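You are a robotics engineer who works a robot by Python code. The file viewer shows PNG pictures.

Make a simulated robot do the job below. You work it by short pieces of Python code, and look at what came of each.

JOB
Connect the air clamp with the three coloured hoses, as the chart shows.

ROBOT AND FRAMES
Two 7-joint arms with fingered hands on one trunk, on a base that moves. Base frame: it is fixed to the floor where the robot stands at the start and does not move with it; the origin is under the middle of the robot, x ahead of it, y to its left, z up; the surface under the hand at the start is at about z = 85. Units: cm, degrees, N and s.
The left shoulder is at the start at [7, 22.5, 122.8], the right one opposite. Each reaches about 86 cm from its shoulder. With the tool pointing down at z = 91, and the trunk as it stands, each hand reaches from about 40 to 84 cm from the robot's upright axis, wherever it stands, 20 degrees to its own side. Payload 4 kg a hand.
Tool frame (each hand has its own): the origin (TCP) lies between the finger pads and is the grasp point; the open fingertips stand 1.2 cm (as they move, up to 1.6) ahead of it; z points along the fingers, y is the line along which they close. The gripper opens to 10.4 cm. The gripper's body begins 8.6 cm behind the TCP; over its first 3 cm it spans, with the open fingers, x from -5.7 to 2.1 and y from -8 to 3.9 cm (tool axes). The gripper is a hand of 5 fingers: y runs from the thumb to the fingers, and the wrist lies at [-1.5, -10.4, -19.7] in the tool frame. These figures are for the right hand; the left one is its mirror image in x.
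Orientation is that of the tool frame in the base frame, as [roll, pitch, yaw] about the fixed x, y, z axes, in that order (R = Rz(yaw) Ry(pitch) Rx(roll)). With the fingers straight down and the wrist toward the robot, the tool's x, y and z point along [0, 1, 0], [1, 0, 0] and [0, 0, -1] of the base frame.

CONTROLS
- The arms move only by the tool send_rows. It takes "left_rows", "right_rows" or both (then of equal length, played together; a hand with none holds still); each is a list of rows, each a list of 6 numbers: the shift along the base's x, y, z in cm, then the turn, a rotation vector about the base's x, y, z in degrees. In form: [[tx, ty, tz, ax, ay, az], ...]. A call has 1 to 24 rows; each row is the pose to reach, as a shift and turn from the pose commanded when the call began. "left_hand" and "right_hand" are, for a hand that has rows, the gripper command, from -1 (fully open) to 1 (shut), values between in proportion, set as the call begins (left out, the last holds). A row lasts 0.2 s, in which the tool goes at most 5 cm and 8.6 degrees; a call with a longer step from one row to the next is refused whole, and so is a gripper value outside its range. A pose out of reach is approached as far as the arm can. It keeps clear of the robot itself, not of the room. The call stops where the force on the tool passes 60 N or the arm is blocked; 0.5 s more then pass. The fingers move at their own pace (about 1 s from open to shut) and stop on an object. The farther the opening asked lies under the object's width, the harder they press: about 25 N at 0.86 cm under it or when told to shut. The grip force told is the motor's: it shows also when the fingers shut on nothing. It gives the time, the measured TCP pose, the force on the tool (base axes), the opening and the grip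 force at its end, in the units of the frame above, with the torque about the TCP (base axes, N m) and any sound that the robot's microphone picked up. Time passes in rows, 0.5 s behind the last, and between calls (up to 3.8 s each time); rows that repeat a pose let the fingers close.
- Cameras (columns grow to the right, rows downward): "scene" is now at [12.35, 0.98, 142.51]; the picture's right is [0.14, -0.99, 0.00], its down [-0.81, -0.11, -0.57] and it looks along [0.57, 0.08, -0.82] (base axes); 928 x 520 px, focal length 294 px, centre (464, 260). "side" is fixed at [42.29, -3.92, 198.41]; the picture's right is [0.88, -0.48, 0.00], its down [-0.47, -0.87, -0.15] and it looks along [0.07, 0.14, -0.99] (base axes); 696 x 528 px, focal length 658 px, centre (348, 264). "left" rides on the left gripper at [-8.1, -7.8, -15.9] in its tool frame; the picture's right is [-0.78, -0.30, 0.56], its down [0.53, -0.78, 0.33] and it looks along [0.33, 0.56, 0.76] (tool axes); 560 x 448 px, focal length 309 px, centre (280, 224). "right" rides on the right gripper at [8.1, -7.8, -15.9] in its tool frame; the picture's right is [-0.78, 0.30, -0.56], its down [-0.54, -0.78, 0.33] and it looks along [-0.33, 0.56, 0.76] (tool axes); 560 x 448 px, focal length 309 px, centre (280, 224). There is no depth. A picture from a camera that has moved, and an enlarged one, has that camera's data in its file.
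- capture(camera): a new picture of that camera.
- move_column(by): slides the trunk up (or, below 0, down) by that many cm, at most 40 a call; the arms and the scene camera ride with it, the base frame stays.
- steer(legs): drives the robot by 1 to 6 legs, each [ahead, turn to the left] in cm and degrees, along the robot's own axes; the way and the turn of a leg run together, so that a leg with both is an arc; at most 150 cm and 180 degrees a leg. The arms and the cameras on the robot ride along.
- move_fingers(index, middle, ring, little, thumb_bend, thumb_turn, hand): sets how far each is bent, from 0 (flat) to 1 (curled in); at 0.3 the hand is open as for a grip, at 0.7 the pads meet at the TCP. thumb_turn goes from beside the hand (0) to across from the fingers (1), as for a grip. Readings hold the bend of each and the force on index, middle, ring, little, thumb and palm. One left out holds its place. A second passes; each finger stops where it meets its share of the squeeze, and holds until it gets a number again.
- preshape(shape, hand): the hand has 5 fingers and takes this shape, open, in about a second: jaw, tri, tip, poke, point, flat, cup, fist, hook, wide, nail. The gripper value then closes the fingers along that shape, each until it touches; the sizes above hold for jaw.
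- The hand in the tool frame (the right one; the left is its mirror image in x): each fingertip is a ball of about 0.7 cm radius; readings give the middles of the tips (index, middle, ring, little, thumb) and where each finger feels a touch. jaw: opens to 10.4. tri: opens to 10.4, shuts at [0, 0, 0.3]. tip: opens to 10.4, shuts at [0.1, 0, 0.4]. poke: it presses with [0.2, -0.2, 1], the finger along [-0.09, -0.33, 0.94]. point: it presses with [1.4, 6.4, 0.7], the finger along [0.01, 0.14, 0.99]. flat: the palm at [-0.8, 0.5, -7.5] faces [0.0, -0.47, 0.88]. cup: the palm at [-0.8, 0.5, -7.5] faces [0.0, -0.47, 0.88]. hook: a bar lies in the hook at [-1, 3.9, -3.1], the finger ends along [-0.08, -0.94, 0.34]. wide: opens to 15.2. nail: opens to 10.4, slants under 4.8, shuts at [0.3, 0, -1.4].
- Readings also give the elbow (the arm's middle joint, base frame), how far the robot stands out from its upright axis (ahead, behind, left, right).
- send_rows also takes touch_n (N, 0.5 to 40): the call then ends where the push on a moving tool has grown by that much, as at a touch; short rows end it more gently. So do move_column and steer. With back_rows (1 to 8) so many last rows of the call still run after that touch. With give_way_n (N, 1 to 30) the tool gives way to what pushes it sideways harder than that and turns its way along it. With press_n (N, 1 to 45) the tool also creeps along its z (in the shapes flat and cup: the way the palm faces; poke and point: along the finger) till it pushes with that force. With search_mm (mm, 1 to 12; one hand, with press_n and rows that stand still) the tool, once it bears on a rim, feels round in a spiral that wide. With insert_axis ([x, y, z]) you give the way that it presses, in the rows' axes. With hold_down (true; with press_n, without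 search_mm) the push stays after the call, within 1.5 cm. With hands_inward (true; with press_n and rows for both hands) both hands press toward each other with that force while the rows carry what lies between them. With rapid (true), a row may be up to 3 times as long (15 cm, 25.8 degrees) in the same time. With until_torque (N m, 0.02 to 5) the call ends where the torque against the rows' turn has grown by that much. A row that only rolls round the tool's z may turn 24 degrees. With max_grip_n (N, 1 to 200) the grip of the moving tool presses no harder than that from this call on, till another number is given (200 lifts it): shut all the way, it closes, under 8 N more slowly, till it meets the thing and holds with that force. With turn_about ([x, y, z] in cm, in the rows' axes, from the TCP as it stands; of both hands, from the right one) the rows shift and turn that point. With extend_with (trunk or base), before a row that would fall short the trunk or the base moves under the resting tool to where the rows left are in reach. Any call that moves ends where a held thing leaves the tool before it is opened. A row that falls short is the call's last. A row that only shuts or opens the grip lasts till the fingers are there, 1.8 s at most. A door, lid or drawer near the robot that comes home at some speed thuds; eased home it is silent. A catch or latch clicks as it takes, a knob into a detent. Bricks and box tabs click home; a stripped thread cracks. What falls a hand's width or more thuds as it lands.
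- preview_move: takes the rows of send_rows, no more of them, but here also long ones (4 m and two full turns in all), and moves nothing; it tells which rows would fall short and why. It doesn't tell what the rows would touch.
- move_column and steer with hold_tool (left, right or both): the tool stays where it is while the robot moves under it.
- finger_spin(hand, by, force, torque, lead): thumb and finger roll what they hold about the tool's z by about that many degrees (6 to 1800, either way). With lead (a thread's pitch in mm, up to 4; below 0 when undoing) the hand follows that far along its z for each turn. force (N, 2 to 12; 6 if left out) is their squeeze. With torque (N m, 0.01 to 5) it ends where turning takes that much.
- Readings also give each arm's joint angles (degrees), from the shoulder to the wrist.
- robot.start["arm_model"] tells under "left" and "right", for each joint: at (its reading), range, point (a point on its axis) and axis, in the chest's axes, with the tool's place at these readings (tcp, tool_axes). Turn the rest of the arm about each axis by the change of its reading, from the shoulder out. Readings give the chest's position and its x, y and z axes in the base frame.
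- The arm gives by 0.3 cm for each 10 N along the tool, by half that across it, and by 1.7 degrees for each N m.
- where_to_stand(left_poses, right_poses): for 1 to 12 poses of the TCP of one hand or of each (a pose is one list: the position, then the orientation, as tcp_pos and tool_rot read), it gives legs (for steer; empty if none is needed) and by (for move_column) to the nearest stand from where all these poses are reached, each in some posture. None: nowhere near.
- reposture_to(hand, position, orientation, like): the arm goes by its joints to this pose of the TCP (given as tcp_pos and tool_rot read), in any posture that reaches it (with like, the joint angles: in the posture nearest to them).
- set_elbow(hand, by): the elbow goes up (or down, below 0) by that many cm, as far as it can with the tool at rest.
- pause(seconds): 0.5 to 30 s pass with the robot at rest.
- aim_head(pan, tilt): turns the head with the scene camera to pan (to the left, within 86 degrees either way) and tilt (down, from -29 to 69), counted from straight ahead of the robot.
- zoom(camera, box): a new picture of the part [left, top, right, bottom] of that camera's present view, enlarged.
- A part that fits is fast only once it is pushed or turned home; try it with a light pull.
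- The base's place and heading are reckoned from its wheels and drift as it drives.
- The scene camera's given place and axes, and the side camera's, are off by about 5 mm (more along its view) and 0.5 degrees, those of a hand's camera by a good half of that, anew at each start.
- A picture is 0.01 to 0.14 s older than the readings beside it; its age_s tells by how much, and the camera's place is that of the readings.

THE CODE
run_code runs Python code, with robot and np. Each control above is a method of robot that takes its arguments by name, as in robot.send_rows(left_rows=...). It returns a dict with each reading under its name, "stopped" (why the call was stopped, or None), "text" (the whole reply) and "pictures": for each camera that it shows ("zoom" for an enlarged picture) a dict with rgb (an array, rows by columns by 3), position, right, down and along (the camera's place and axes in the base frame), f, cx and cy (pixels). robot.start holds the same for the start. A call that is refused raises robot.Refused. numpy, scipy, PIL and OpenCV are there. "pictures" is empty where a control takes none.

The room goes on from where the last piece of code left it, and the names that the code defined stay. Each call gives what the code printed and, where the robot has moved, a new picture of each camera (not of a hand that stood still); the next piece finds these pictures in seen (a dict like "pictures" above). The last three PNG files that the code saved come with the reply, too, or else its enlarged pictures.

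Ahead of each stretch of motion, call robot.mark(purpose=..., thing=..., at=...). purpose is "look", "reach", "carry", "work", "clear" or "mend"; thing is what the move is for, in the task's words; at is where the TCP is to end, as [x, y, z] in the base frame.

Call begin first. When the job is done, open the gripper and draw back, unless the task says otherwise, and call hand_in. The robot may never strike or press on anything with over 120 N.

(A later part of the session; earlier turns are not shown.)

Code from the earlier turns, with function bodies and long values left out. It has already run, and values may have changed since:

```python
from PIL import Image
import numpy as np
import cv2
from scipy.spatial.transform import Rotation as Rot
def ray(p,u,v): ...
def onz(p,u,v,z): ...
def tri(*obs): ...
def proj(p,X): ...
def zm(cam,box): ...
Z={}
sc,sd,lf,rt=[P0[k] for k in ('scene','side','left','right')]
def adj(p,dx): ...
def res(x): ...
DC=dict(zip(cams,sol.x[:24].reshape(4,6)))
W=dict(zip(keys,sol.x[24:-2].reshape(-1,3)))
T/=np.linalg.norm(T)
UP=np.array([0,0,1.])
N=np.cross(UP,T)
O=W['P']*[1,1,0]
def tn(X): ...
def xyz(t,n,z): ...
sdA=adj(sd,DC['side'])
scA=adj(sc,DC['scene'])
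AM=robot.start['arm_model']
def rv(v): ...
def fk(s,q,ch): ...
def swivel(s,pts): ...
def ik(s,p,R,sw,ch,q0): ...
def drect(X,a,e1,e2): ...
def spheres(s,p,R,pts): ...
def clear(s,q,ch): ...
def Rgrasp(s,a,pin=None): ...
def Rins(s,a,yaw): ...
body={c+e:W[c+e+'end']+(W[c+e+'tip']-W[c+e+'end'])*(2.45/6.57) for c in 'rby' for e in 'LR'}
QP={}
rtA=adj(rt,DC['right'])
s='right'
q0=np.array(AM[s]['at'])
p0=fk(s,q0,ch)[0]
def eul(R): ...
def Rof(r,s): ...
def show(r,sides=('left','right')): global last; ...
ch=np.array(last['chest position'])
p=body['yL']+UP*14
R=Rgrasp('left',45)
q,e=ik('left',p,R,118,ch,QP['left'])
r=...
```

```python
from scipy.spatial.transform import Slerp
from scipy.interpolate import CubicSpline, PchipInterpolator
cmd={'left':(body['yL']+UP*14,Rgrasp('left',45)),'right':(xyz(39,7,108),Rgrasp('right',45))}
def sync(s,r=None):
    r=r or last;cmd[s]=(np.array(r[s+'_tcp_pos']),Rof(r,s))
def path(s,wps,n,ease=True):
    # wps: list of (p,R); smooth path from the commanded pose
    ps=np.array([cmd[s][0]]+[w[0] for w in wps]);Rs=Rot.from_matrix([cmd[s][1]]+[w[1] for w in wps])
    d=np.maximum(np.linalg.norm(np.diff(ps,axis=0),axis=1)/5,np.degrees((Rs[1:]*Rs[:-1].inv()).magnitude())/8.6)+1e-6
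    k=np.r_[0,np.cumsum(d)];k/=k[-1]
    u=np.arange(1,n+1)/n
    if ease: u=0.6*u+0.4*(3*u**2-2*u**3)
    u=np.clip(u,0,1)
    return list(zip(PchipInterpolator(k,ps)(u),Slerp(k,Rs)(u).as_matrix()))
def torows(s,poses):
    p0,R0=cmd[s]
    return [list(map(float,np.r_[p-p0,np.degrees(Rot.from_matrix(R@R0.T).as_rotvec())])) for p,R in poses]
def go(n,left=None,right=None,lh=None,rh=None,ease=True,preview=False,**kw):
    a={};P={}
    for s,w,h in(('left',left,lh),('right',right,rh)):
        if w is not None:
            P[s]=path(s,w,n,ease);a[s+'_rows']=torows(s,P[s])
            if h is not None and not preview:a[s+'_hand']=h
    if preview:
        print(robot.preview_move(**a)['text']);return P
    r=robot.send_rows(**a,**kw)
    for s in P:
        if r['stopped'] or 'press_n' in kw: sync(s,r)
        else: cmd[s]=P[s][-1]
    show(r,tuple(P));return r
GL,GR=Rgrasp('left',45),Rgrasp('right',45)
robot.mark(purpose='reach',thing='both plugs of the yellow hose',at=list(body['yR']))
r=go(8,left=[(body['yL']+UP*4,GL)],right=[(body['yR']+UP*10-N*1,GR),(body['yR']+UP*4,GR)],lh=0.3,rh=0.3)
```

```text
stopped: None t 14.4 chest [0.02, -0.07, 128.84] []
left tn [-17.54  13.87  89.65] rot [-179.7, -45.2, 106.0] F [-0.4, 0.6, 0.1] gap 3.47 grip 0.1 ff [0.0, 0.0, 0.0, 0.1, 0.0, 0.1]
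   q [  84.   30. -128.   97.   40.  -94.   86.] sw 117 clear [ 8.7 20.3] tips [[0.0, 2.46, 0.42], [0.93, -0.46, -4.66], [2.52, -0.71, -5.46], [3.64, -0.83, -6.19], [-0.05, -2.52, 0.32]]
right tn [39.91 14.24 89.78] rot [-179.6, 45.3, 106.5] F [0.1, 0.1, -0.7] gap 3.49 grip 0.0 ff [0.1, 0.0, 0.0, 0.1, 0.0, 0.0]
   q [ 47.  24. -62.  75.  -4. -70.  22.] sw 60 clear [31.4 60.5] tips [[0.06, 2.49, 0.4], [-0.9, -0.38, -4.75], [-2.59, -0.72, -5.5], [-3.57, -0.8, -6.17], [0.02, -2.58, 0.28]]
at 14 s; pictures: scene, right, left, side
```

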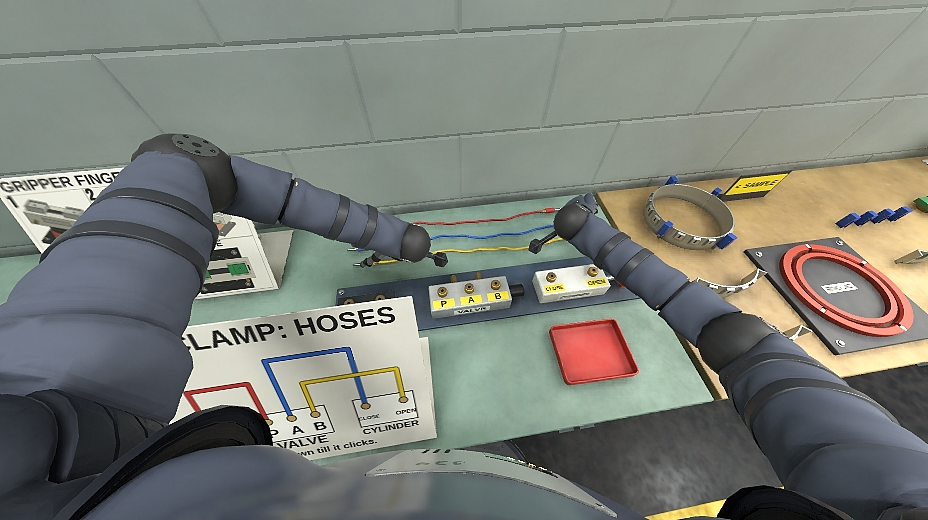

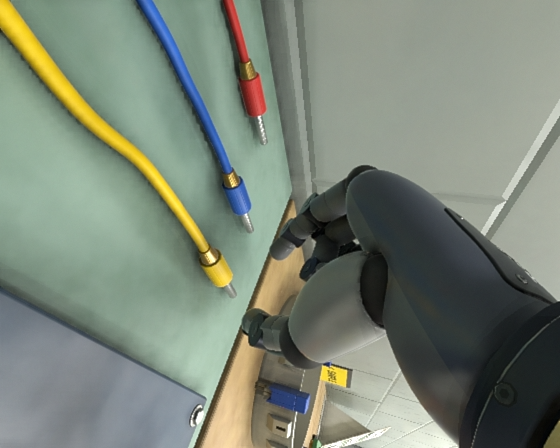

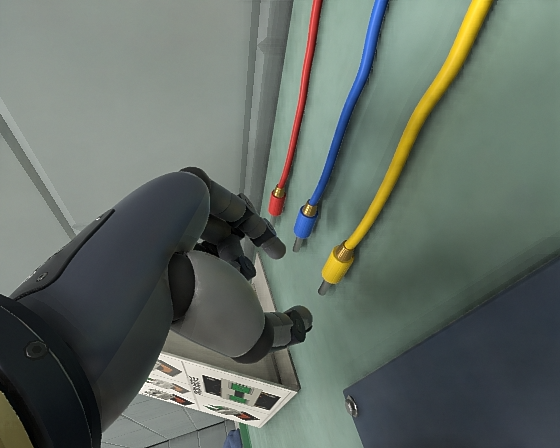

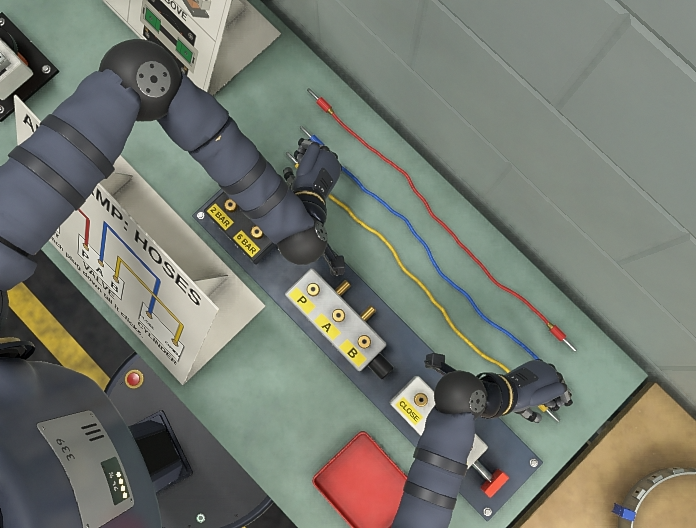

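```python
def overlay(p,pts,name,lines=()):
    im=np.ascontiguousarray(p['rgb']).copy()
    for k,X in pts.items():
        u,v=proj(p,X);cv2.drawMarker(im,(int(round(u)),int(round(v))),(255,0,255),cv2.MARKER_CROSS,9,1)
        cv2.putText(im,k,(int(u)+6,int(v)-4),cv2.FONT_HERSHEY_SIMPLEX,.35,(255,255,255),1)
    for a,b in lines:
        cv2.line(im,tuple(int(round(x)) for x in proj(p,a)),tuple(int(round(x)) for x in proj(p,b)),(0,255,255),1)
    Image.fromarray(im).save(name)
def tips(s,r=None):
    r=r or last;return np.array(r[s+'_tcp_pos'])+np.array(r[s+'_fingertips'])@Rof(r,s).T
Z['left_g1']=zm('left',[235,190,385,350]);Z['right_g1']=zm('right',[170,170,320,360])
for s,e in(('left','L'),('right','R')):
    tp=tips(s);print(tn(tp[0]),tn(tp[4]))
    pts={k:W[k] for k in W if k[1:2]==e and len(k)==5 and k[0] in 'rby'};pts.update(i=tp[0],th=tp[4])
    overlay(Z[s+'_g1'],pts,s+'_o.png')
```

```text
[-17.84  16.33  89.34] [-17.73  11.35  89.4 ]
[40.15 16.72 89.44] [40.1  11.65 89.58]
at 14 s; pictures: left_o.png, right_o.png
```

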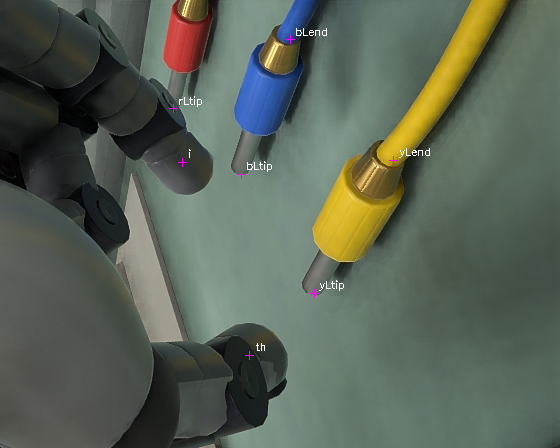

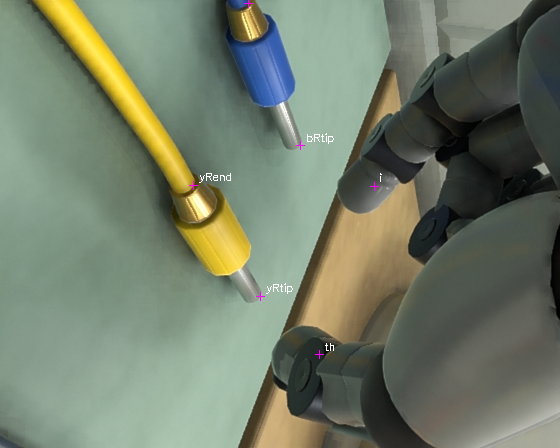

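```python
def gp(k,z=86.0,d=1.9):
    a=W[k+'tip']-W[k+'end'];a[2]=0;a/=np.linalg.norm(a)
    p=W[k+'end']+a*d;p[2]=z;return p
def send(poses,lh=None,rh=None,**kw):
    a={}
    for s,h in(('left',lh),('right',rh)):
        if s in poses:
            a[s+'_rows']=torows(s,poses[s])
            if h is not None:a[s+'_hand']=h
    r=robot.send_rows(**a,**kw)
    for s in poses:
        if r['stopped'] or 'press_n' in kw: sync(s,r)
        else: cmd[s]=poses[s][-1]
    show(r,tuple(poses));return r
zs=list(np.linspace(89.74,86.4,8)[1:])+list(np.arange(86.3,85.55,-0.1))
r=send({'left':[(gp('yL',z),GL) for z in zs],'right':[(gp('yR',z),GR) for z in zs]},touch_n=2.5)
for s in('left','right'): print(tn(tips(s)[0]),tn(tips(s)[4]))
print(r['text'][:600])
Z['left_g2']=zm('left',[215,210,345,340]);Z['right_g2']=zm('right',[205,210,335,340])
```

```text
stopped: stopped in row 14 (right hand): the force on the tool changed by as much as was asked; the commanded pose now lies on the row's line, as far along as the tool got t 17.7 chest [-0.0, -0.03, 128.9] []
left tn [-16.94  13.77  86.05] rot [-179.9, -45.2, 106.1] F [-0.2, 0.4, 1.0] gap 3.69 grip 0.1 ff [0.5, 0.0, 0.0, 0.0, 0.5, 0.0]
   q [  78.   28. -125.   91.   36.  -94.   86.] sw 114 clear [ 6.3 20. ] tips [[0.0, 2.46, 0.42], [0.93, -0.46, -4.66], [2.52, -0.71, -5.46], [3.64, -0.83, -6.19], [-0.01, -2.6, 0.29]]
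right tn [39.39 14.21 86.1 ] rot [-179.8, 45.2, 106.4] F [0.7, 0.7, 0.3] gap 3.74 grip 0.0 ff [1.0, 0.1, 0.1, 0.0, 0.8, 0.0]
   q [ 45.  22. -63.  69.  -7. -66.  26.] sw 60 clear [31.1 59.7] tips [[0.06, 2.49, 0.4], [-0.9, -0.38, -4.75], [-2.59, -0.72, -5.5], [-3.57, -0.82, -6.14], [0.06, -2.64, 0.25]]
[-17.24  16.23  85.75] [-17.14  11.17  85.84]
[39.63 16.7  85.77] [39.53 11.57 85.89]
time_s: 17.7
left_tcp_pos: [51.34, 30.05, 86.05]
left_tool_rot: [-179.9, -45.2, 106.1]
left_ft_force: [-0.2, 0.4, 1.0]
left_ft_torque: [0.04, -0.01, -0.01]
left_finger_gap: 3.69
left_finger_force: 0.1
left_shape: tip
left_bend: [0.56, 0.93, 0.95, 0.96, 0.56, 1.0]
left_finger forces: [0.5, 0.0, 0.0, 0.0, 0.5, 0.0]
left_fingertips: [[0.0, 2.46, 0.42], [0.93, -0.46, -4.66], [2.52, -0.71, -5.46], [3.64, -0.83, -6.19], [-0.01, -2.6, 0.29]]
left_touch: [[-0.33, 2.74, 1.25], -, -, -, [-0.34, -2.99, 1.25]]
left_joint angles: [77.5, 28.1, -124.9, 91.1, 36.5, -93.5, 85.6]
left_elbow: [35.57, 36.7, 121.3
at 18 s; pictures: scene, right, left, side, 037_zoom.png, 038_zoom.png
```

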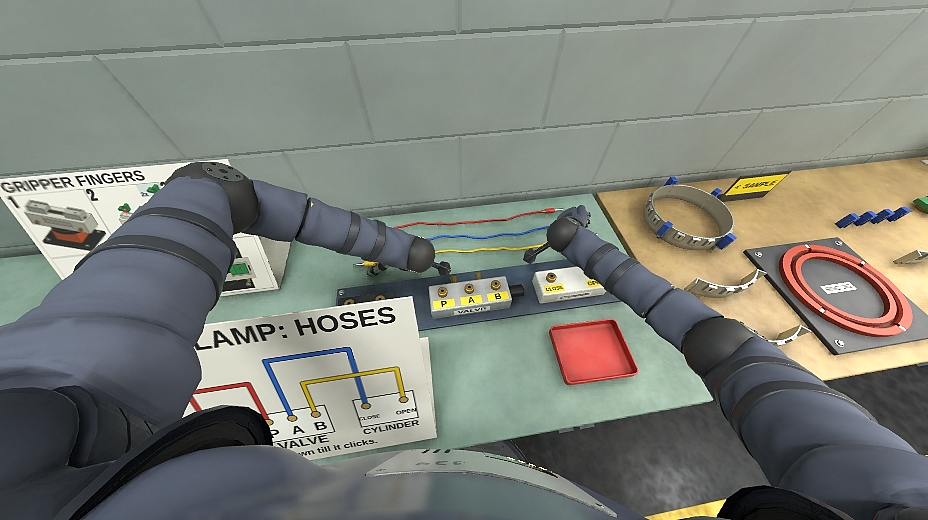

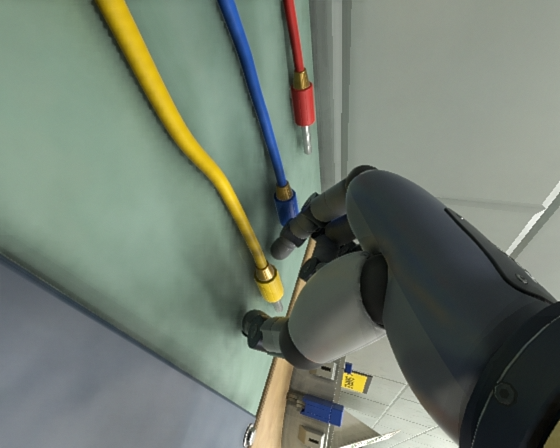

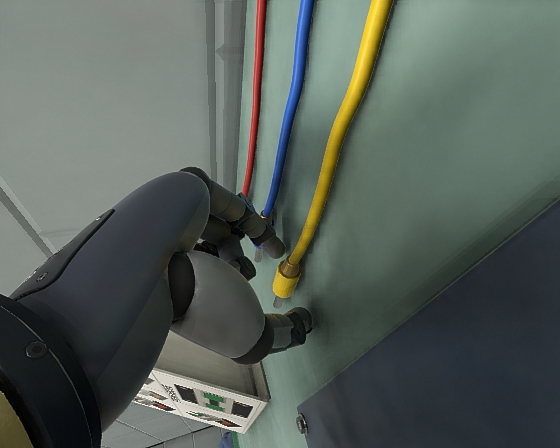

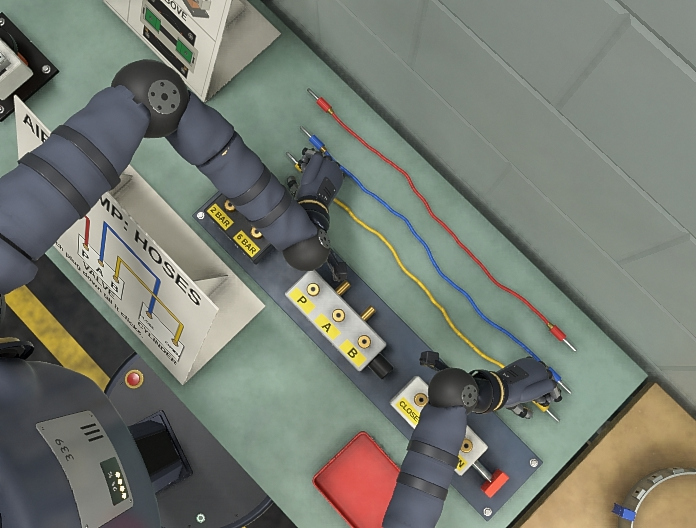

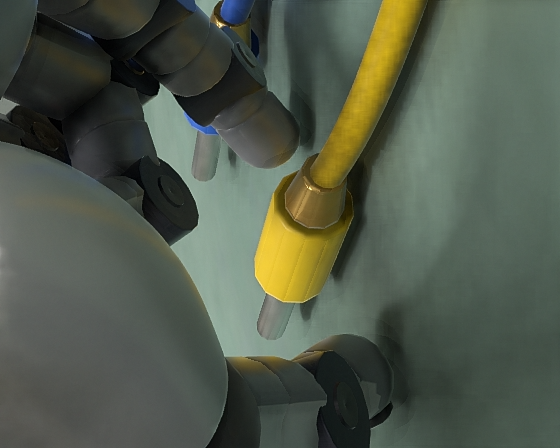

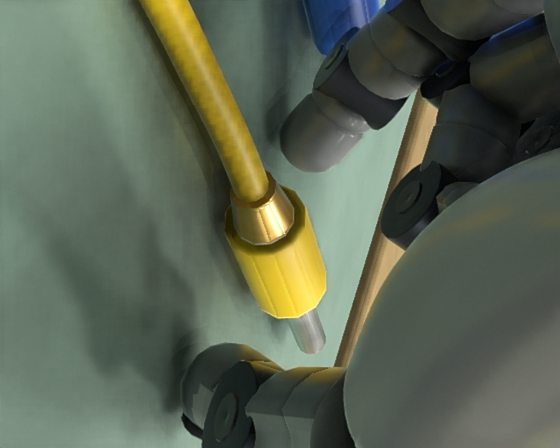

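```python
r=send({'left':[(cmd['left'][0]+UP*0.05,GL)]*4,'right':[(cmd['right'][0]+UP*0.03,GR)]*4},lh=1,rh=1)
print(r['left_touch'],r['right_touch'],r['left_bend'],r['right_bend'])
Z['left_g3']=zm('left',[215,210,345,340]);Z['right_g3']=zm('right',[205,210,335,340])
```

```text
stopped: None t 19.0 chest [0.01, -0.03, 128.91] []
left tn [-16.97  13.8   86.11] rot [179.9, -45.0, 106.4] F [-0.5, 0.1, 1.1] gap 0.78 grip 14.0 ff [2.2, 0.0, 0.0, 0.1, 1.8, 0.0]
   q [  78.   28. -125.   92.   36.  -94.   86.] sw 114 clear [ 6.4 19.9] tips [[0.05, 1.28, 0.5], [0.93, -0.46, -4.66], [2.52, -0.71, -5.46], [3.64, -0.83, -6.19], [-0.04, -1.44, 0.31]]
right tn [39.53 14.32 86.23] rot [-180.0, 44.8, 106.3] F [0.1, -0.5, 1.1] gap 1.04 grip 12.8 ff [13.4, 0.1, 0.1, 0.0, 12.2, 0.0]
   q [ 45.  22. -63.  69.  -7. -66.  26.] sw 60 clear [31.3 59.8] tips [[0.14, 1.01, 0.41], [-0.91, -0.22, -4.82], [-2.49, -0.67, -5.71], [-3.65, -0.8, -6.3], [-0.03, -1.35, 0.3]]
[[-0.15, 1.03, 0.68], None, None, None, [0.11, -0.68, 0.41]] [[0.22, 0.55, 0.51], None, None, None, [0.07, -0.89, 0.24]] [0.64, 0.93, 0.95, 0.96, 0.67, 1.0] [0.67, 0.94, 0.96, 0.97, 0.64, 1.0]
at 19 s; pictures: scene, right, left, side, 041_zoom.png, 042_zoom.png
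```

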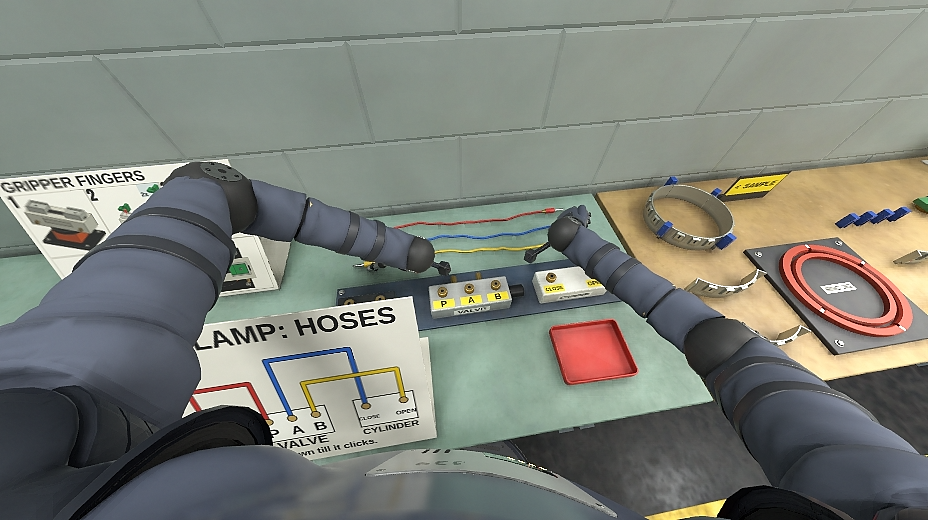

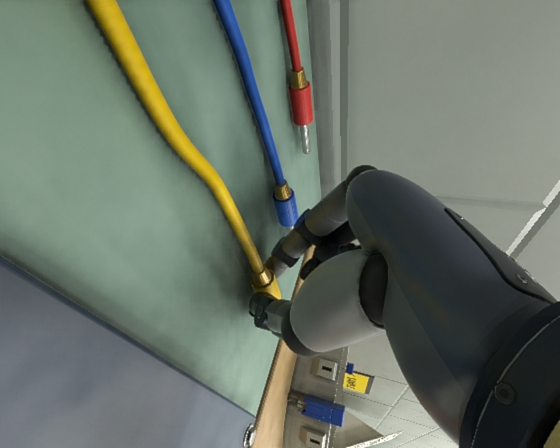

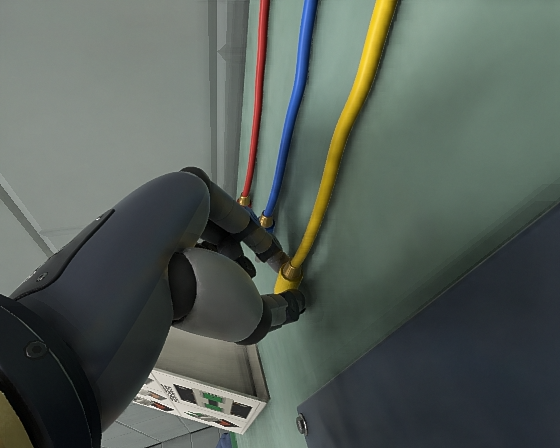

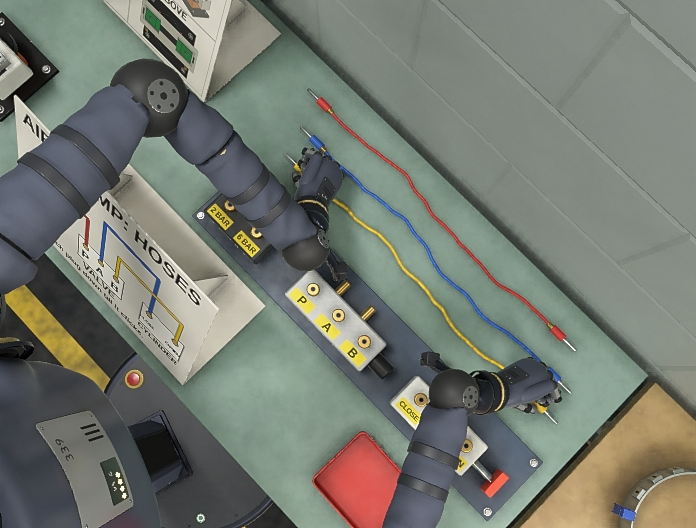

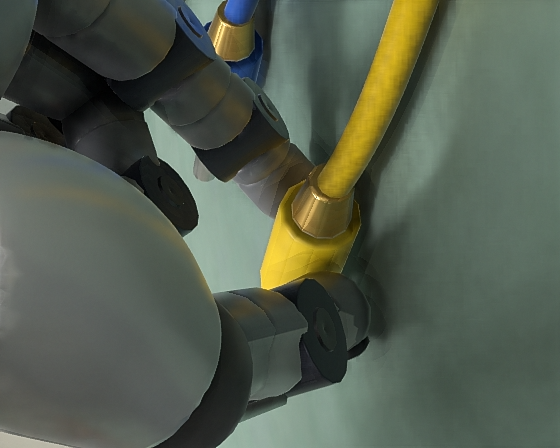

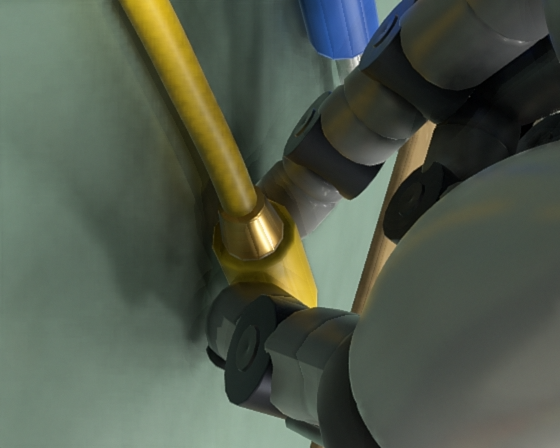

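```python
robot.mark(purpose='carry',thing='yellow hose',at=list(W['OPEN']+UP*6))
r=go(6,left=[(gp('yL',91)+T*1.5,GL)],right=[(gp('yR',91)-T*1.5,GR)])
print(r['left_touch'],r['right_touch'],r['left_bend'],r['right_bend'])
Z['left_g4']=zm('left',[215,210,345,340]);Z['right_g4']=zm('right',[205,210,335,340])
```

```text
stopped: None t 20.7 chest [0.04, -0.04, 128.9] []
left tn [-15.54  13.86  90.98] rot [179.9, -45.0, 106.4] F [0.5, 0.4, -0.8] gap 1.12 grip 10.6 ff [9.5, 0.0, 0.0, 0.1, 9.8, 0.0]
   q [  82.   30. -122.   97.   39.  -98.   83.] sw 111 clear [ 8.1 20.1] tips [[-0.16, 1.19, 0.44], [0.82, -0.26, -5.83], [2.58, -0.44, -6.59], [3.73, -0.53, -7.08], [0.03, -1.35, 0.21]]
right tn [38.05 14.16 90.9 ] rot [179.9, 44.8, 105.9] F [0.4, 0.4, 1.3] gap 1.0 grip 11.1 ff [10.2, 0.0, 0.0, 0.1, 10.5, 0.0]
   q [ 47.  23. -61.  77.  -5. -74.  22.] sw 58 clear [29.6 58.5] tips [[0.19, 0.98, 0.43], [-0.86, -0.21, -5.94], [-2.54, -0.44, -6.45], [-3.78, -0.56, -7.14], [-0.03, -1.35, 0.3]]
[[-0.08, 0.66, 0.38], None, None, None, [0.08, -0.66, 0.32]] [[0.14, 0.46, 0.42], None, None, None, [0.12, -0.88, 0.3]] [0.66, 1.0, 1.0, 1.0, 0.66, 1.0] [0.67, 1.0, 1.0, 1.0, 0.64, 1.0]
at 21 s; pictures: scene, right, left, side, 045_zoom.png, 046_zoom.png
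```

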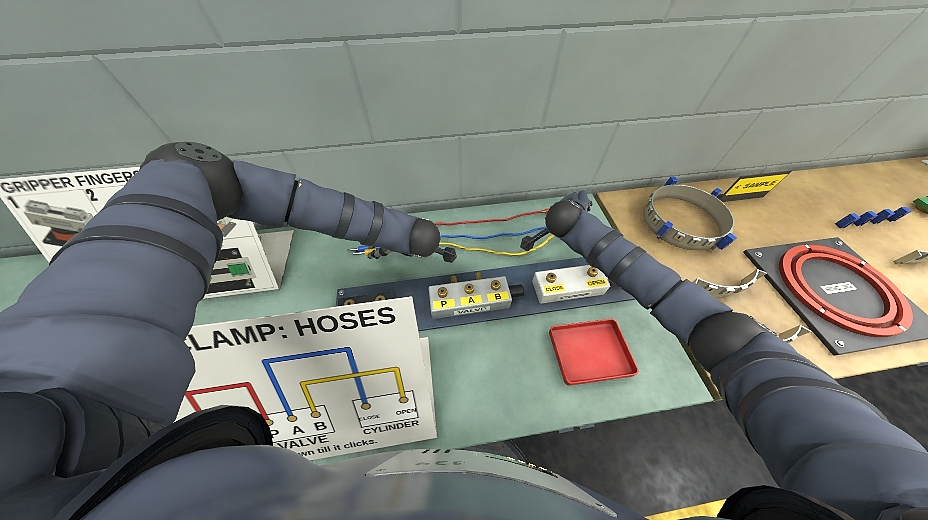

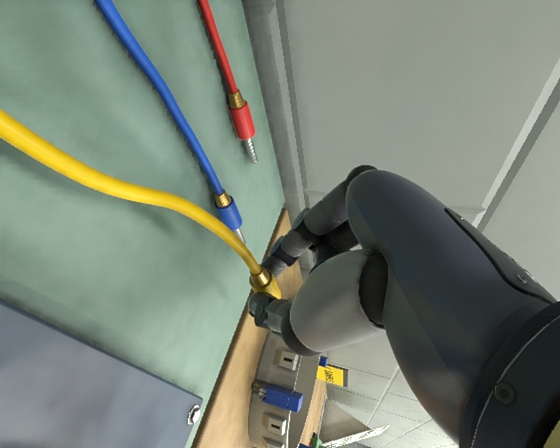

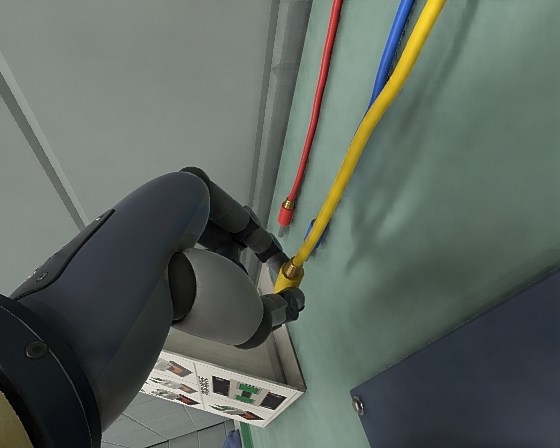

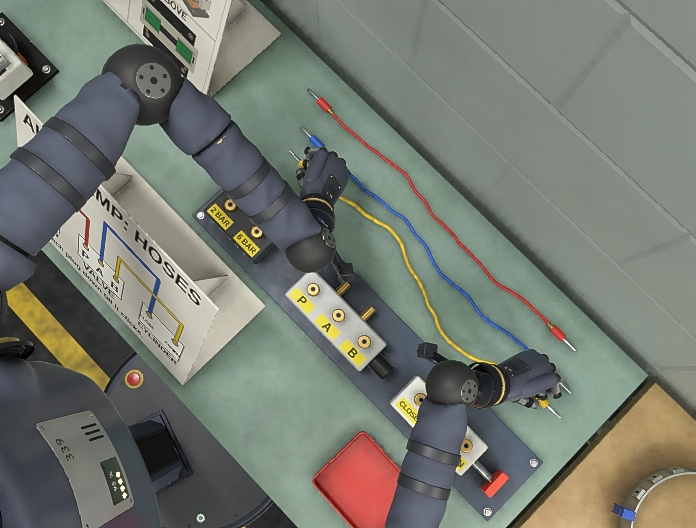

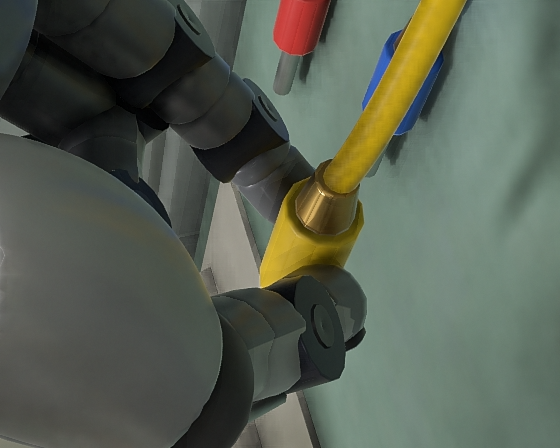

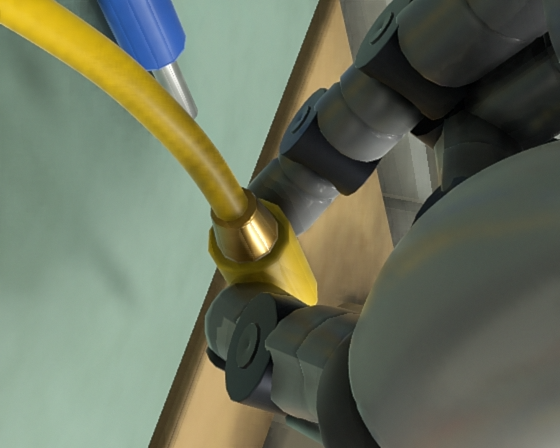

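```python
def sim(P,sw=None,r=None,every=2):
    r=r or last;c=np.array(r['chest position']);Q={s:np.array(r[s+'_joint angles']) for s in('left','right')}
    SW={s:swivel(s,fk(s,Q[s],c)[2]) for s in Q}
    if sw:SW.update(sw)
    n=len(next(iter(P.values())))
    for i in range(n):
        out=f'{i:2d}';SP={}
        for s in Q:
            e=0
            if s in P: Q[s],e=ik(s,*P[s][i],SW[s],c,Q[s])
            p,R,pts,_=fk(s,Q[s],c);SP[s]=spheres(s,p,R,pts)
            if s in P: out+=f' |{s[0]} {tn(p).round(0)} q{Q[s].round(0)} e{e:.1f} c{np.round(clear(s,Q[s],c),0)}'
        d=np.linalg.norm(SP['left'][0][:,None]-SP['right'][0][None],axis=2)-SP['left'][1][:,None]-SP['right'][1][None]
        if i%every==0 or i==n-1: print(out,'hh %.0f'%d.min())
def mid(Ra,Rb,u): return Slerp([0,1],Rot.from_matrix([Ra,Rb]))(u).as_matrix()
IL,IR=Rins('left',45,-60),Rins('right',45,45)
wl=[(xyz(-11,12,100),mid(GL,IL,.2)),(xyz(-1,7,107),mid(GL,IL,.55))]
wr=[(xyz(37.5,12,100),mid(GR,IR,.2)),(xyz(37,7,107),mid(GR,IR,.55))]
wl2=wl+[(xyz(9,0,105),mid(GL,IL,.88)),(W['B']+UP*7.5,IL)];wr2=wr+[(xyz(35,0,105),mid(GR,IR,.88)),(W['OPEN']+UP*7.5,IR)]
P=go(24,left=wl2,right=wr2,preview=True);sim(P)
```

```text
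every row is in reach
left fingertips at the last pose, as now bent (base frame): [[46.8, -2.5, 98.7], [49.3, 2.1, 102.5], [50.3, 3.6, 101.7], [51.1, 4.4, 101.2], [45.2, -0.6, 98.7]]
right fingertips at the last pose, as now bent (base frame): [[52.7, -22.4, 98.7], [56.7, -26.0, 102.4], [57.9, -27.0, 101.7], [59.0, -27.7, 101.3], [51.7, -24.6, 98.7]]
 0 |l [-15.  14.  92.] q[  85.   31. -122.  100.   41.  -97.   82.] e0.0 c[ 9. 20.] |r [38. 14. 92.] q[ 47.  24. -60.  80.  -1. -75.  19.] e0.0 c[29. 59.] hh 11
 2 |l [-14.  13.  96.] q[  91.   34. -121.  106.   46.  -93.   80.] e0.0 c[10. 21.] |r [38. 13. 96.] q[ 49.  28. -57.  86.  10. -77.  14.] e0.0 c[28. 60.] hh 12
 4 |l [-12.  12.  99.] q[  98.   37. -120.  111.   51.  -87.   77.] e0.0 c[12. 22.] |r [38. 12. 99.] q[ 52.  31. -53.  90.  22. -79.   9.] e0.0 c[28. 63.] hh 14
 6 |l [-10.  11. 102.] q[ 103.   39. -120.  114.   58.  -80.   74.] e0.0 c[13. 24.] |r [ 37.  11. 102.] q[ 55.  34. -50.  91.  35. -81.   5.] e0.0 c[29. 65.] hh 15
 8 |l [ -7.  10. 104.] q[ 109.   41. -119.  115.   66.  -71.   70.] e0.0 c[14. 26.] |r [ 37.  10. 104.] q[ 58.  37. -48.  90.  49. -82.   1.] e0.0 c[32. 68.] hh 18
10 |l [ -4.   9. 106.] q[ 112.   43. -119.  116.   74.  -63.   65.] e0.0 c[15. 27.] |r [ 37.   9. 106.] q[ 60.  40. -46.  88.  62. -83.  -4.] e0.0 c[35. 72.] hh 21
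12 |l [ -1.   7. 107.] q[ 113.   43. -119.  115.   81.  -53.   60.] e0.0 c[16. 27.] |r [ 37.   7. 107.] q[ 61.  42. -45.  84.  74. -84.  -9.] e0.0 c[38. 75.] hh 24
14 |l [  2.   5. 107.] q[ 112.   43. -120.  115.   86.  -44.   55.] e0.0 c[15. 27.] |r [ 36.   5. 107.] q[ 59.  44. -43.  82.  84. -86. -13.] e0.0 c[38. 77.] hh 27
16 |l [  5.   2. 106.] q[ 109.   42. -120.  114.   92.  -35.   50.] e0.0 c[14. 26.] |r [ 36.   2. 106.] q[ 56.  45. -41.  81.  93. -88. -16.] e0.0 c[38. 76.] hh 27
18 |l [  8.   1. 106.] q[ 105.   41. -120.  112.  101.  -27.   39.] e0.0 c[13. 25.] |r [ 35.   0. 106.] q[ 54.  45. -40.  78. 100. -90. -20.] e0.0 c[38. 76.] hh 24
20 |l [ 10.  -0. 104.] q[ 100.   39. -120.  108.  119.  -21.   19.] e0.0 c[13. 23.] |r [ 35.  -0. 104.] q[ 54.  43. -41.  70. 106. -93. -25.] e0.0 c[38. 76.] hh 22
22 |l [ 11.  -0. 101.] q[  92.   36. -120.  100.  144.  -19.  -11.] e0.0 c[11. 21.] |r [ 35.   0. 101.] q[ 53.  39. -43.  60. 109. -95. -33.] e0.0 c[38. 76.] hh 20
23 |l [12.  0. 99.] q[  89.   34. -119.   96.  156.  -21.  -25.] e0.0 c[10. 20.] |r [35.  0. 99.] q[ 53.  37. -44.  54. 109. -97. -37.] e0.0 c[38. 76.] hh 19
at 21 s; pictures: scene, side
```

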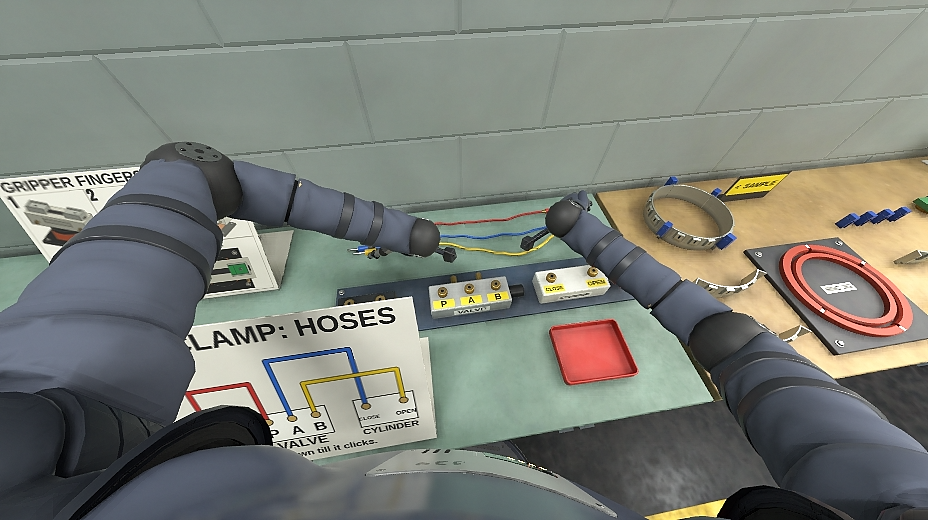

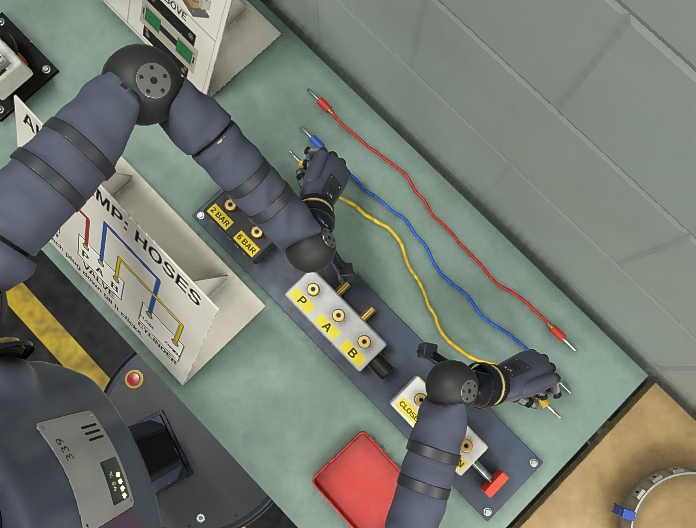

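```python
IL=Rins('left',45,-65)
wl=[(xyz(-11,12,100),mid(GL,IL,.2)),(xyz(-1,7,107),mid(GL,IL,.55)),(xyz(3,4,107),mid(GL,IL,.68))]
wr=[(xyz(37.5,12,100),mid(GR,IR,.2)),(xyz(37,7,107),mid(GR,IR,.55)),(xyz(36,4,107),mid(GR,IR,.68))]
r=go(16,left=wl,right=wr)
```

```text
stopped: None t 24.6 chest [0.12, -0.05, 128.57] []
left tn [  2.93   4.1  106.98] rot [-167.9, 16.9, 64.3] F [-0.8, 0.6, 0.0] gap 1.12 grip 10.8 ff [9.5, 0.0, 0.1, 0.1, 9.6, 0.0]
   q [ 91.  47. -94. 113.  85. -57.  45.] sw 92 clear [11.1 21.5] tips [[-0.16, 1.19, 0.44], [0.82, -0.26, -5.83], [2.58, -0.44, -6.59], [3.73, -0.53, -7.08], [0.03, -1.35, 0.21]]
right tn [ 36.05   4.08 106.87] rot [-171.6, -16.8, 134.8] F [-0.2, -0.2, -0.3] gap 1.1 grip 11.2 ff [9.9, 0.1, 0.0, 0.1, 10.1, 0.1]
   q [ 53.  38. -29.  82.  78. -95. -14.] sw 45 clear [38.1 76.6] tips [[0.19, 0.98, 0.43], [-0.86, -0.21, -5.94], [-2.49, -0.38, -6.54], [-3.78, -0.56, -7.14], [0.1, -1.39, 0.24]]
at 25 s; pictures: scene, right, left, side
```

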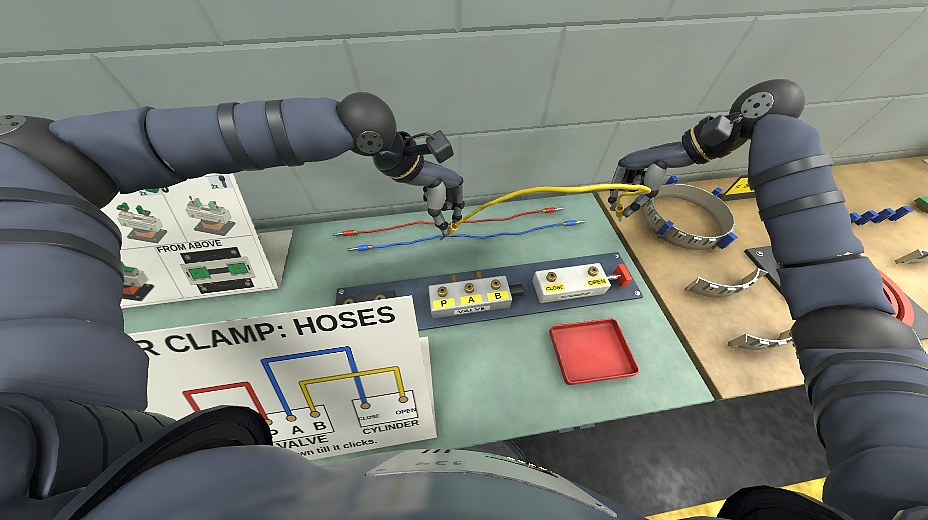

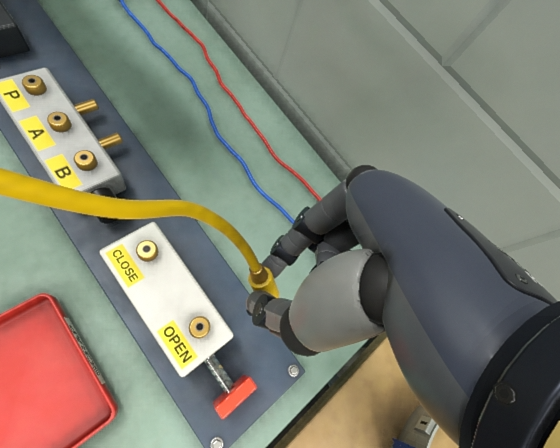

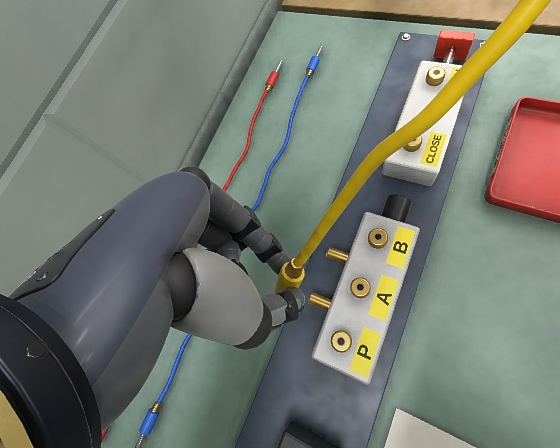

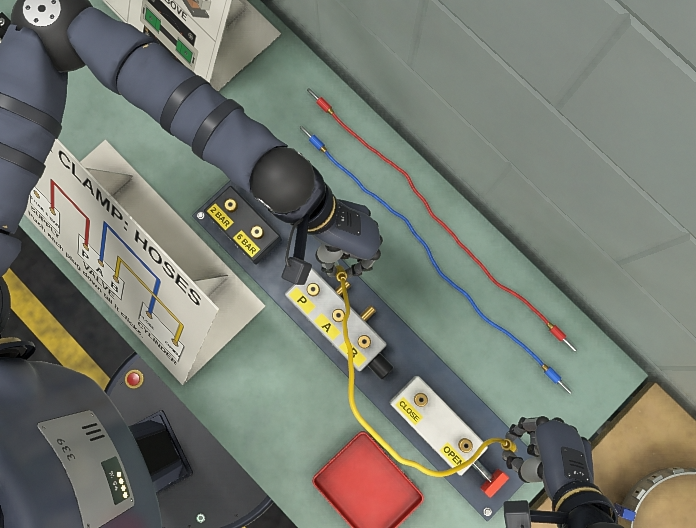

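```python
def jac(s,q,c):
    p,R,pts,ax=fk(s,q,c);return p,R,np.vstack([np.cross(ax,p-pts).T,ax.T])
def pinv_run(s,q,c,poses,w=np.ones(7),sub=4):
    q=np.array(q,float);lo,hi=np.array(AM[s]['range']).T;out=[]
    for pt,Rt in poses:
        for it in range(sub):
            p,R,J=jac(s,q,c);e=np.r_[pt-p,Rot.from_matrix(Rt@R.T).as_rotvec()]/(sub-it)
            ww=np.array(w,float)
            for _ in range(3):
                Wi=np.diag(1/ww);dq=np.degrees(Wi@J.T@np.linalg.solve(J@Wi@J.T+1e-6*np.eye(6),e))
                bad=(q+dq>hi-3)&(dq>0)|(q+dq<lo+3)&(dq<0)
                if not (bad&(ww<1e3)).any():break
                ww[bad]=1e4
            q=q+dq
        out.append(q.copy())
    return out
c=np.array(last['chest position'])
sv=dict(cmd);cmd['left']=(gp('yL',91)+T*1.5,GL);cmd['right']=(gp('yR',91)-T*1.5,GR)
PL,PR=path('left',wl,16),path('right',wr,16);cmd.update(sv)
for w in(np.ones(7),[2,2,2,2,1,1,1],[4,4,4,4,1,1,1]):
    q=pinv_run('left',[82,30,-122,97,39,-98,83],c,PL,w)[-1];q2=pinv_run('right',[47,23,-61,77,-5,-74,22],c,PR,w)[-1]
    print(q.round(0),swivel('left',fk('left',q,c)[2]),q2.round(0),swivel('right',fk('right',q2,c)[2]))
wl=[(xyz(9.5,0.5,104.5),mid(GL,IL,.9)),(W['B']+UP*8,IL)]
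for w in(np.ones(7),[2,2,2,2,1,1,1]):
  for q in pinv_run('left',last['left_joint angles'],c,path('left',wl+[(W['B']+UP*1.5,IL)],12),w)[1::2]:
    print(tn(fk('left',q,c)[0]),q.round(0),round(swivel('left',fk('left',q,c)[2])),np.round(clear('left',q,c),1))
Z['left_v1']=zm('left',[300,210,450,370]);Z['right_v1']=zm('right',[110,225,260,355]);Z['right_v2']=zm('right',[0,60,150,190])
```

```text
[ 91.  47. -93. 113.  85. -58.  46.] 92.02051091322754 [ 53.  37. -29.  82.  78. -95. -14.] 44.84999311481367
[  96.   46. -100.  113.   87.  -54.   46.] 96.84646712959446 [ 56.  41. -35.  82.  83. -91. -14.] 50.99198760609047
[ 100.   46. -105.  113.   88.  -51.   46.] 99.90808807980595 [ 58.  43. -40.  82.  85. -89. -13.] 54.91903618297511
[  4.76   2.8  106.82] [ 88.  46. -93. 112.  88. -54.  42.] 91 [10.5 20.9]
[  6.97   1.53 106.06] [ 84.  45. -91. 110.  93. -48.  35.] 90 [ 9.3 20.1]
[  9.29   0.57 104.65] [ 78.  43. -88. 105. 102. -44.  23.] 87 [ 7.3 19.2]
[ 11.72   0.06 100.82] [ 68.  38. -85.  96. 111. -42.   7.] 83 [ 3.9 18.5]
[11.97  0.03 96.43] [ 61.  36. -83.  90. 115. -42.  -4.] 81 [ 1.3 18.6]
[11.97  0.03 92.87] [ 57.  34. -83.  86. 115. -41.  -9.] 80 [-0.2 18.8]
[  4.76   2.8  106.82] [ 89.  46. -93. 112.  88. -53.  42.] 92 [10.7 21. ]
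[  6.97   1.53 106.06] [ 86.  45. -93. 110.  94. -47.  35.] 91 [ 9.8 20.3]
[  9.3    0.57 104.65] [ 81.  43. -92. 105. 104. -42.  23.] 90 [ 8.2 19.4]
[ 11.72   0.06 100.82] [ 72.  38. -91.  96. 116. -39.   4.] 88 [ 5.2 18.6]
[11.97  0.03 96.43] [ 66.  36. -90.  90. 121. -38.  -7.] 87 [ 3.  18.5]
[11.97  0.03 92.87] [ 63.  34. -90.  86. 122. -37. -12.] 86 [ 1.6 18.6]
at 25 s; pictures: 052_zoom.png, 053_zoom.png, 054_zoom.png
```

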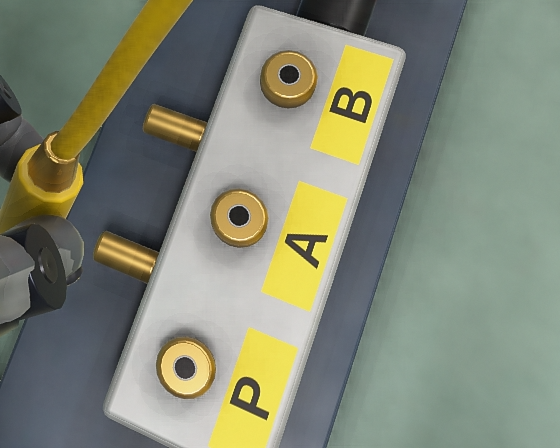

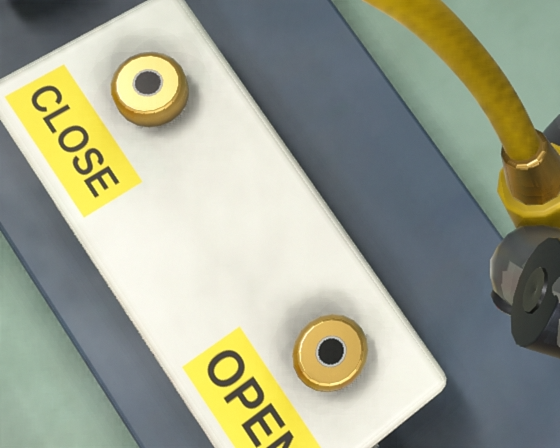

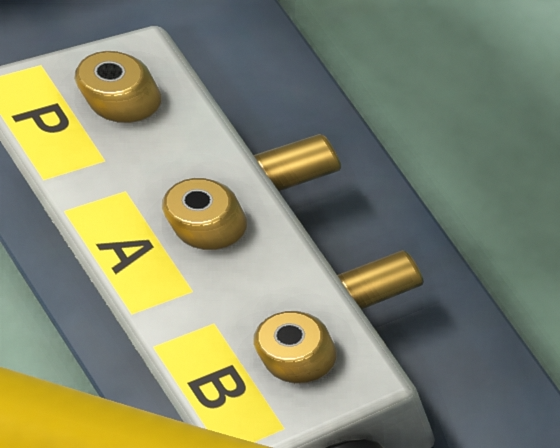

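```python
def try_sw(s,sw,poses,r=None,dz=0,every=3):
    r=r or last;c=np.array(r['chest position'])+[0,0,dz];q0=np.array(r[s+'_joint angles']);p,R,pts,_=fk(s,q0,c-[0,0,dz])
    q,e=(q0,0) if sw is None else ik(s,p,R,sw,c,q0)
    print('sw',sw,'elbow up by %.1f'%(fk(s,q,c)[2][3][2]-pts[3][2]),q.round(0),'e%.1f'%e)
    Q=pinv_run(s,q,c,poses);print('  min clear',np.min([clear(s,q,c) for q in Q],axis=0))
    for i,q in enumerate(Q):
        if i%every==every-1 or i==len(Q)-1: print('  ',tn(fk(s,q,c)[0]),q.round(0),round(swivel(s,fk(s,q,c)[2])),np.round(clear(s,q,c),1))
    return Q
for sw in(115,125): try_sw('left',sw,path('left',wl+[(W['B']+UP*1.5,IL)],12))
for k,o in {'B':[('left_v1',289,74),('right_v2',289,335)],'A':[('left_v1',239,216),('right_v2',197,200)],'P':[('left_v1',185,368),('right_v2',109,71)]}.items():
    X,e=tri(*[(Z[a],u,v) for a,u,v in o]);print(k,tn(X),e,[tn(onz(Z[a],u,v,91.4)) for a,u,v in o])
print(tn(onz(Z['right_v1'],148,82,91.4)),tn(onz(Z['right_v1'],331,351,91.4)))
```

```text
sw 115 elbow up by 9.7 [ 115.   41. -124.  113.   97.  -38.   45.] e0.0
  min clear [ 2.97 18.61]
   [  5.83   2.15 106.53] [ 108.   41. -120.  111.  104.  -34.   36.] 111 [14.6 25.5]
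   [  9.29   0.56 104.65] [  94.   41. -110.  105.  117.  -31.   16.] 104 [11.8 21.4]
   [11.97  0.03 98.54] [ 74.  37. -98.  92. 129. -35.  -9.] 93 [ 5.6 18.7]
   [11.97  0.03 92.87] [ 67.  34. -97.  86. 129. -34. -16.] 92 [ 3.  18.6]
sw 125 elbow up by 13.6 [ 123.   36. -135.  113.  104.  -30.   42.] e0.0
  min clear [ 3.69 18.7 ]
   [  5.83   2.15 106.53] [ 115.   38. -128.  111.  111.  -28.   32.] 119 [14.6 27.6]
   [  9.29   0.57 104.66] [  98.   39. -116.  105.  122.  -28.   13.] 108 [12.8 22.4]
   [11.97  0.03 98.54] [  77.   36. -102.   92.  133.  -33.  -11.] 97 [ 6.5 18.9]
   [11.97  0.03 92.87] [  69.   34. -100.   86.  134.  -33.  -19.] 95 [ 3.7 18.7]
B [12.03 -0.05 91.37] [0.24, 0.24] [array([12.03,  0.2 , 91.4 ]), array([12.06, -0.3 , 91.4 ])]
A [ 6.06 -0.06 91.38] [0.25, 0.25] [array([ 6.06,  0.19, 91.4 ]), array([ 6.08, -0.32, 91.4 ])]
P [ 0.12 -0.07 91.43] [0.27, 0.27] [array([ 0.13,  0.2 , 91.4 ]), array([ 0.1 , -0.34, 91.4 ])]
[24.99 -0.22 91.4 ] [34.97 -0.19 91.4 ]
at 25 s; pictures: none, as the robot has not moved
```

```python
wl=[(xyz(9.5,0.8,105),mid(GL,IL,.9)),(W['B']+UP*9,IL)];wr=[(xyz(35.2,0.8,105),mid(GR,IR,.9)),(W['OPEN']+UP*8,IR)]
r=go(9,left=wl,right=wr)
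c=np.array(r['chest position']);q0=np.array(r['left_joint angles']);p,R,pts,_=fk('left',q0,c)
q,e=ik('left',p,R,108,c,q0);by=fk('left',q,c)[2][3][2]-pts[3][2];print(q,by)
r=robot.set_elbow(hand='left',by=float(round(by,1)));show(r)
```

```text
stopped: None t 27.0 chest [0.02, -0.05, 128.71] []
left tn [ 11.83  -0.03 100.46] rot [179.8, 45.4, 41.3] F [0.9, -0.5, -0.7] gap 1.19 grip 11.0 ff [9.1, 0.0, 0.0, 0.1, 9.5, 0.1]
   q [ 65.  37. -83.  94. 115. -42.   1.] sw 82 clear [ 3.  18.6] tips [[-0.13, 1.15, 0.46], [0.82, -0.26, -5.83], [2.58, -0.44, -6.59], [3.73, -0.53, -7.08], [0.03, -1.35, 0.21]]
right tn [34.92  0.11 99.39] rot [180.0, -44.8, 151.1] F [-0.7, 0.8, -1.3] gap 1.1 grip 11.7 ff [9.8, 0.0, 0.0, 0.0, 10.2, 0.0]
   q [  48.   31.  -26.   54.   95. -105.  -35.] sw 41 clear [37.4 75.8] tips [[0.19, 0.98, 0.43], [-0.86, -0.21, -5.94], [-2.49, -0.38, -6.54], [-3.78, -0.56, -7.14], [0.1, -1.39, 0.24]]
[  87.95   34.44 -115.12   93.91  152.09  -27.8   -22.68] 9.415956373769205
stopped: None t 28.4 chest [0.04, -0.06, 128.98] []
left tn [ 11.86   0.01 100.41] rot [179.7, 45.4, 41.1] F [-0.2, 0.7, -0.3] gap 1.2 grip 10.8 ff [9.2, 0.1, 0.0, 0.0, 9.4, 0.0]
   q [  87.   34. -115.   93.  152.  -28.  -23.] sw 108 clear [10.1 20.3] tips [[-0.13, 1.15, 0.46], [0.82, -0.26, -5.83], [2.58, -0.44, -6.59], [3.73, -0.53, -7.08], [-0.1, -1.27, 0.23]]
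right tn [34.96  0.1  99.36] rot [-179.7, -45.4, 150.8] F [-1.2, 0.6, -0.2] gap 1.11 grip 10.7 ff [9.7, 0.1, 0.0, 0.1, 10.1, 0.0]
   q [  48.   31.  -26.   54.   95. -105.  -35.] sw 41 clear [37.5 75.8] tips [[0.19, 0.98, 0.43], [-0.86, -0.21, -5.94], [-2.49, -0.38, -6.54], [-3.78, -0.56, -7.14], [0.1, -1.39, 0.24]]
at 28 s; pictures: scene, right, left, side
```

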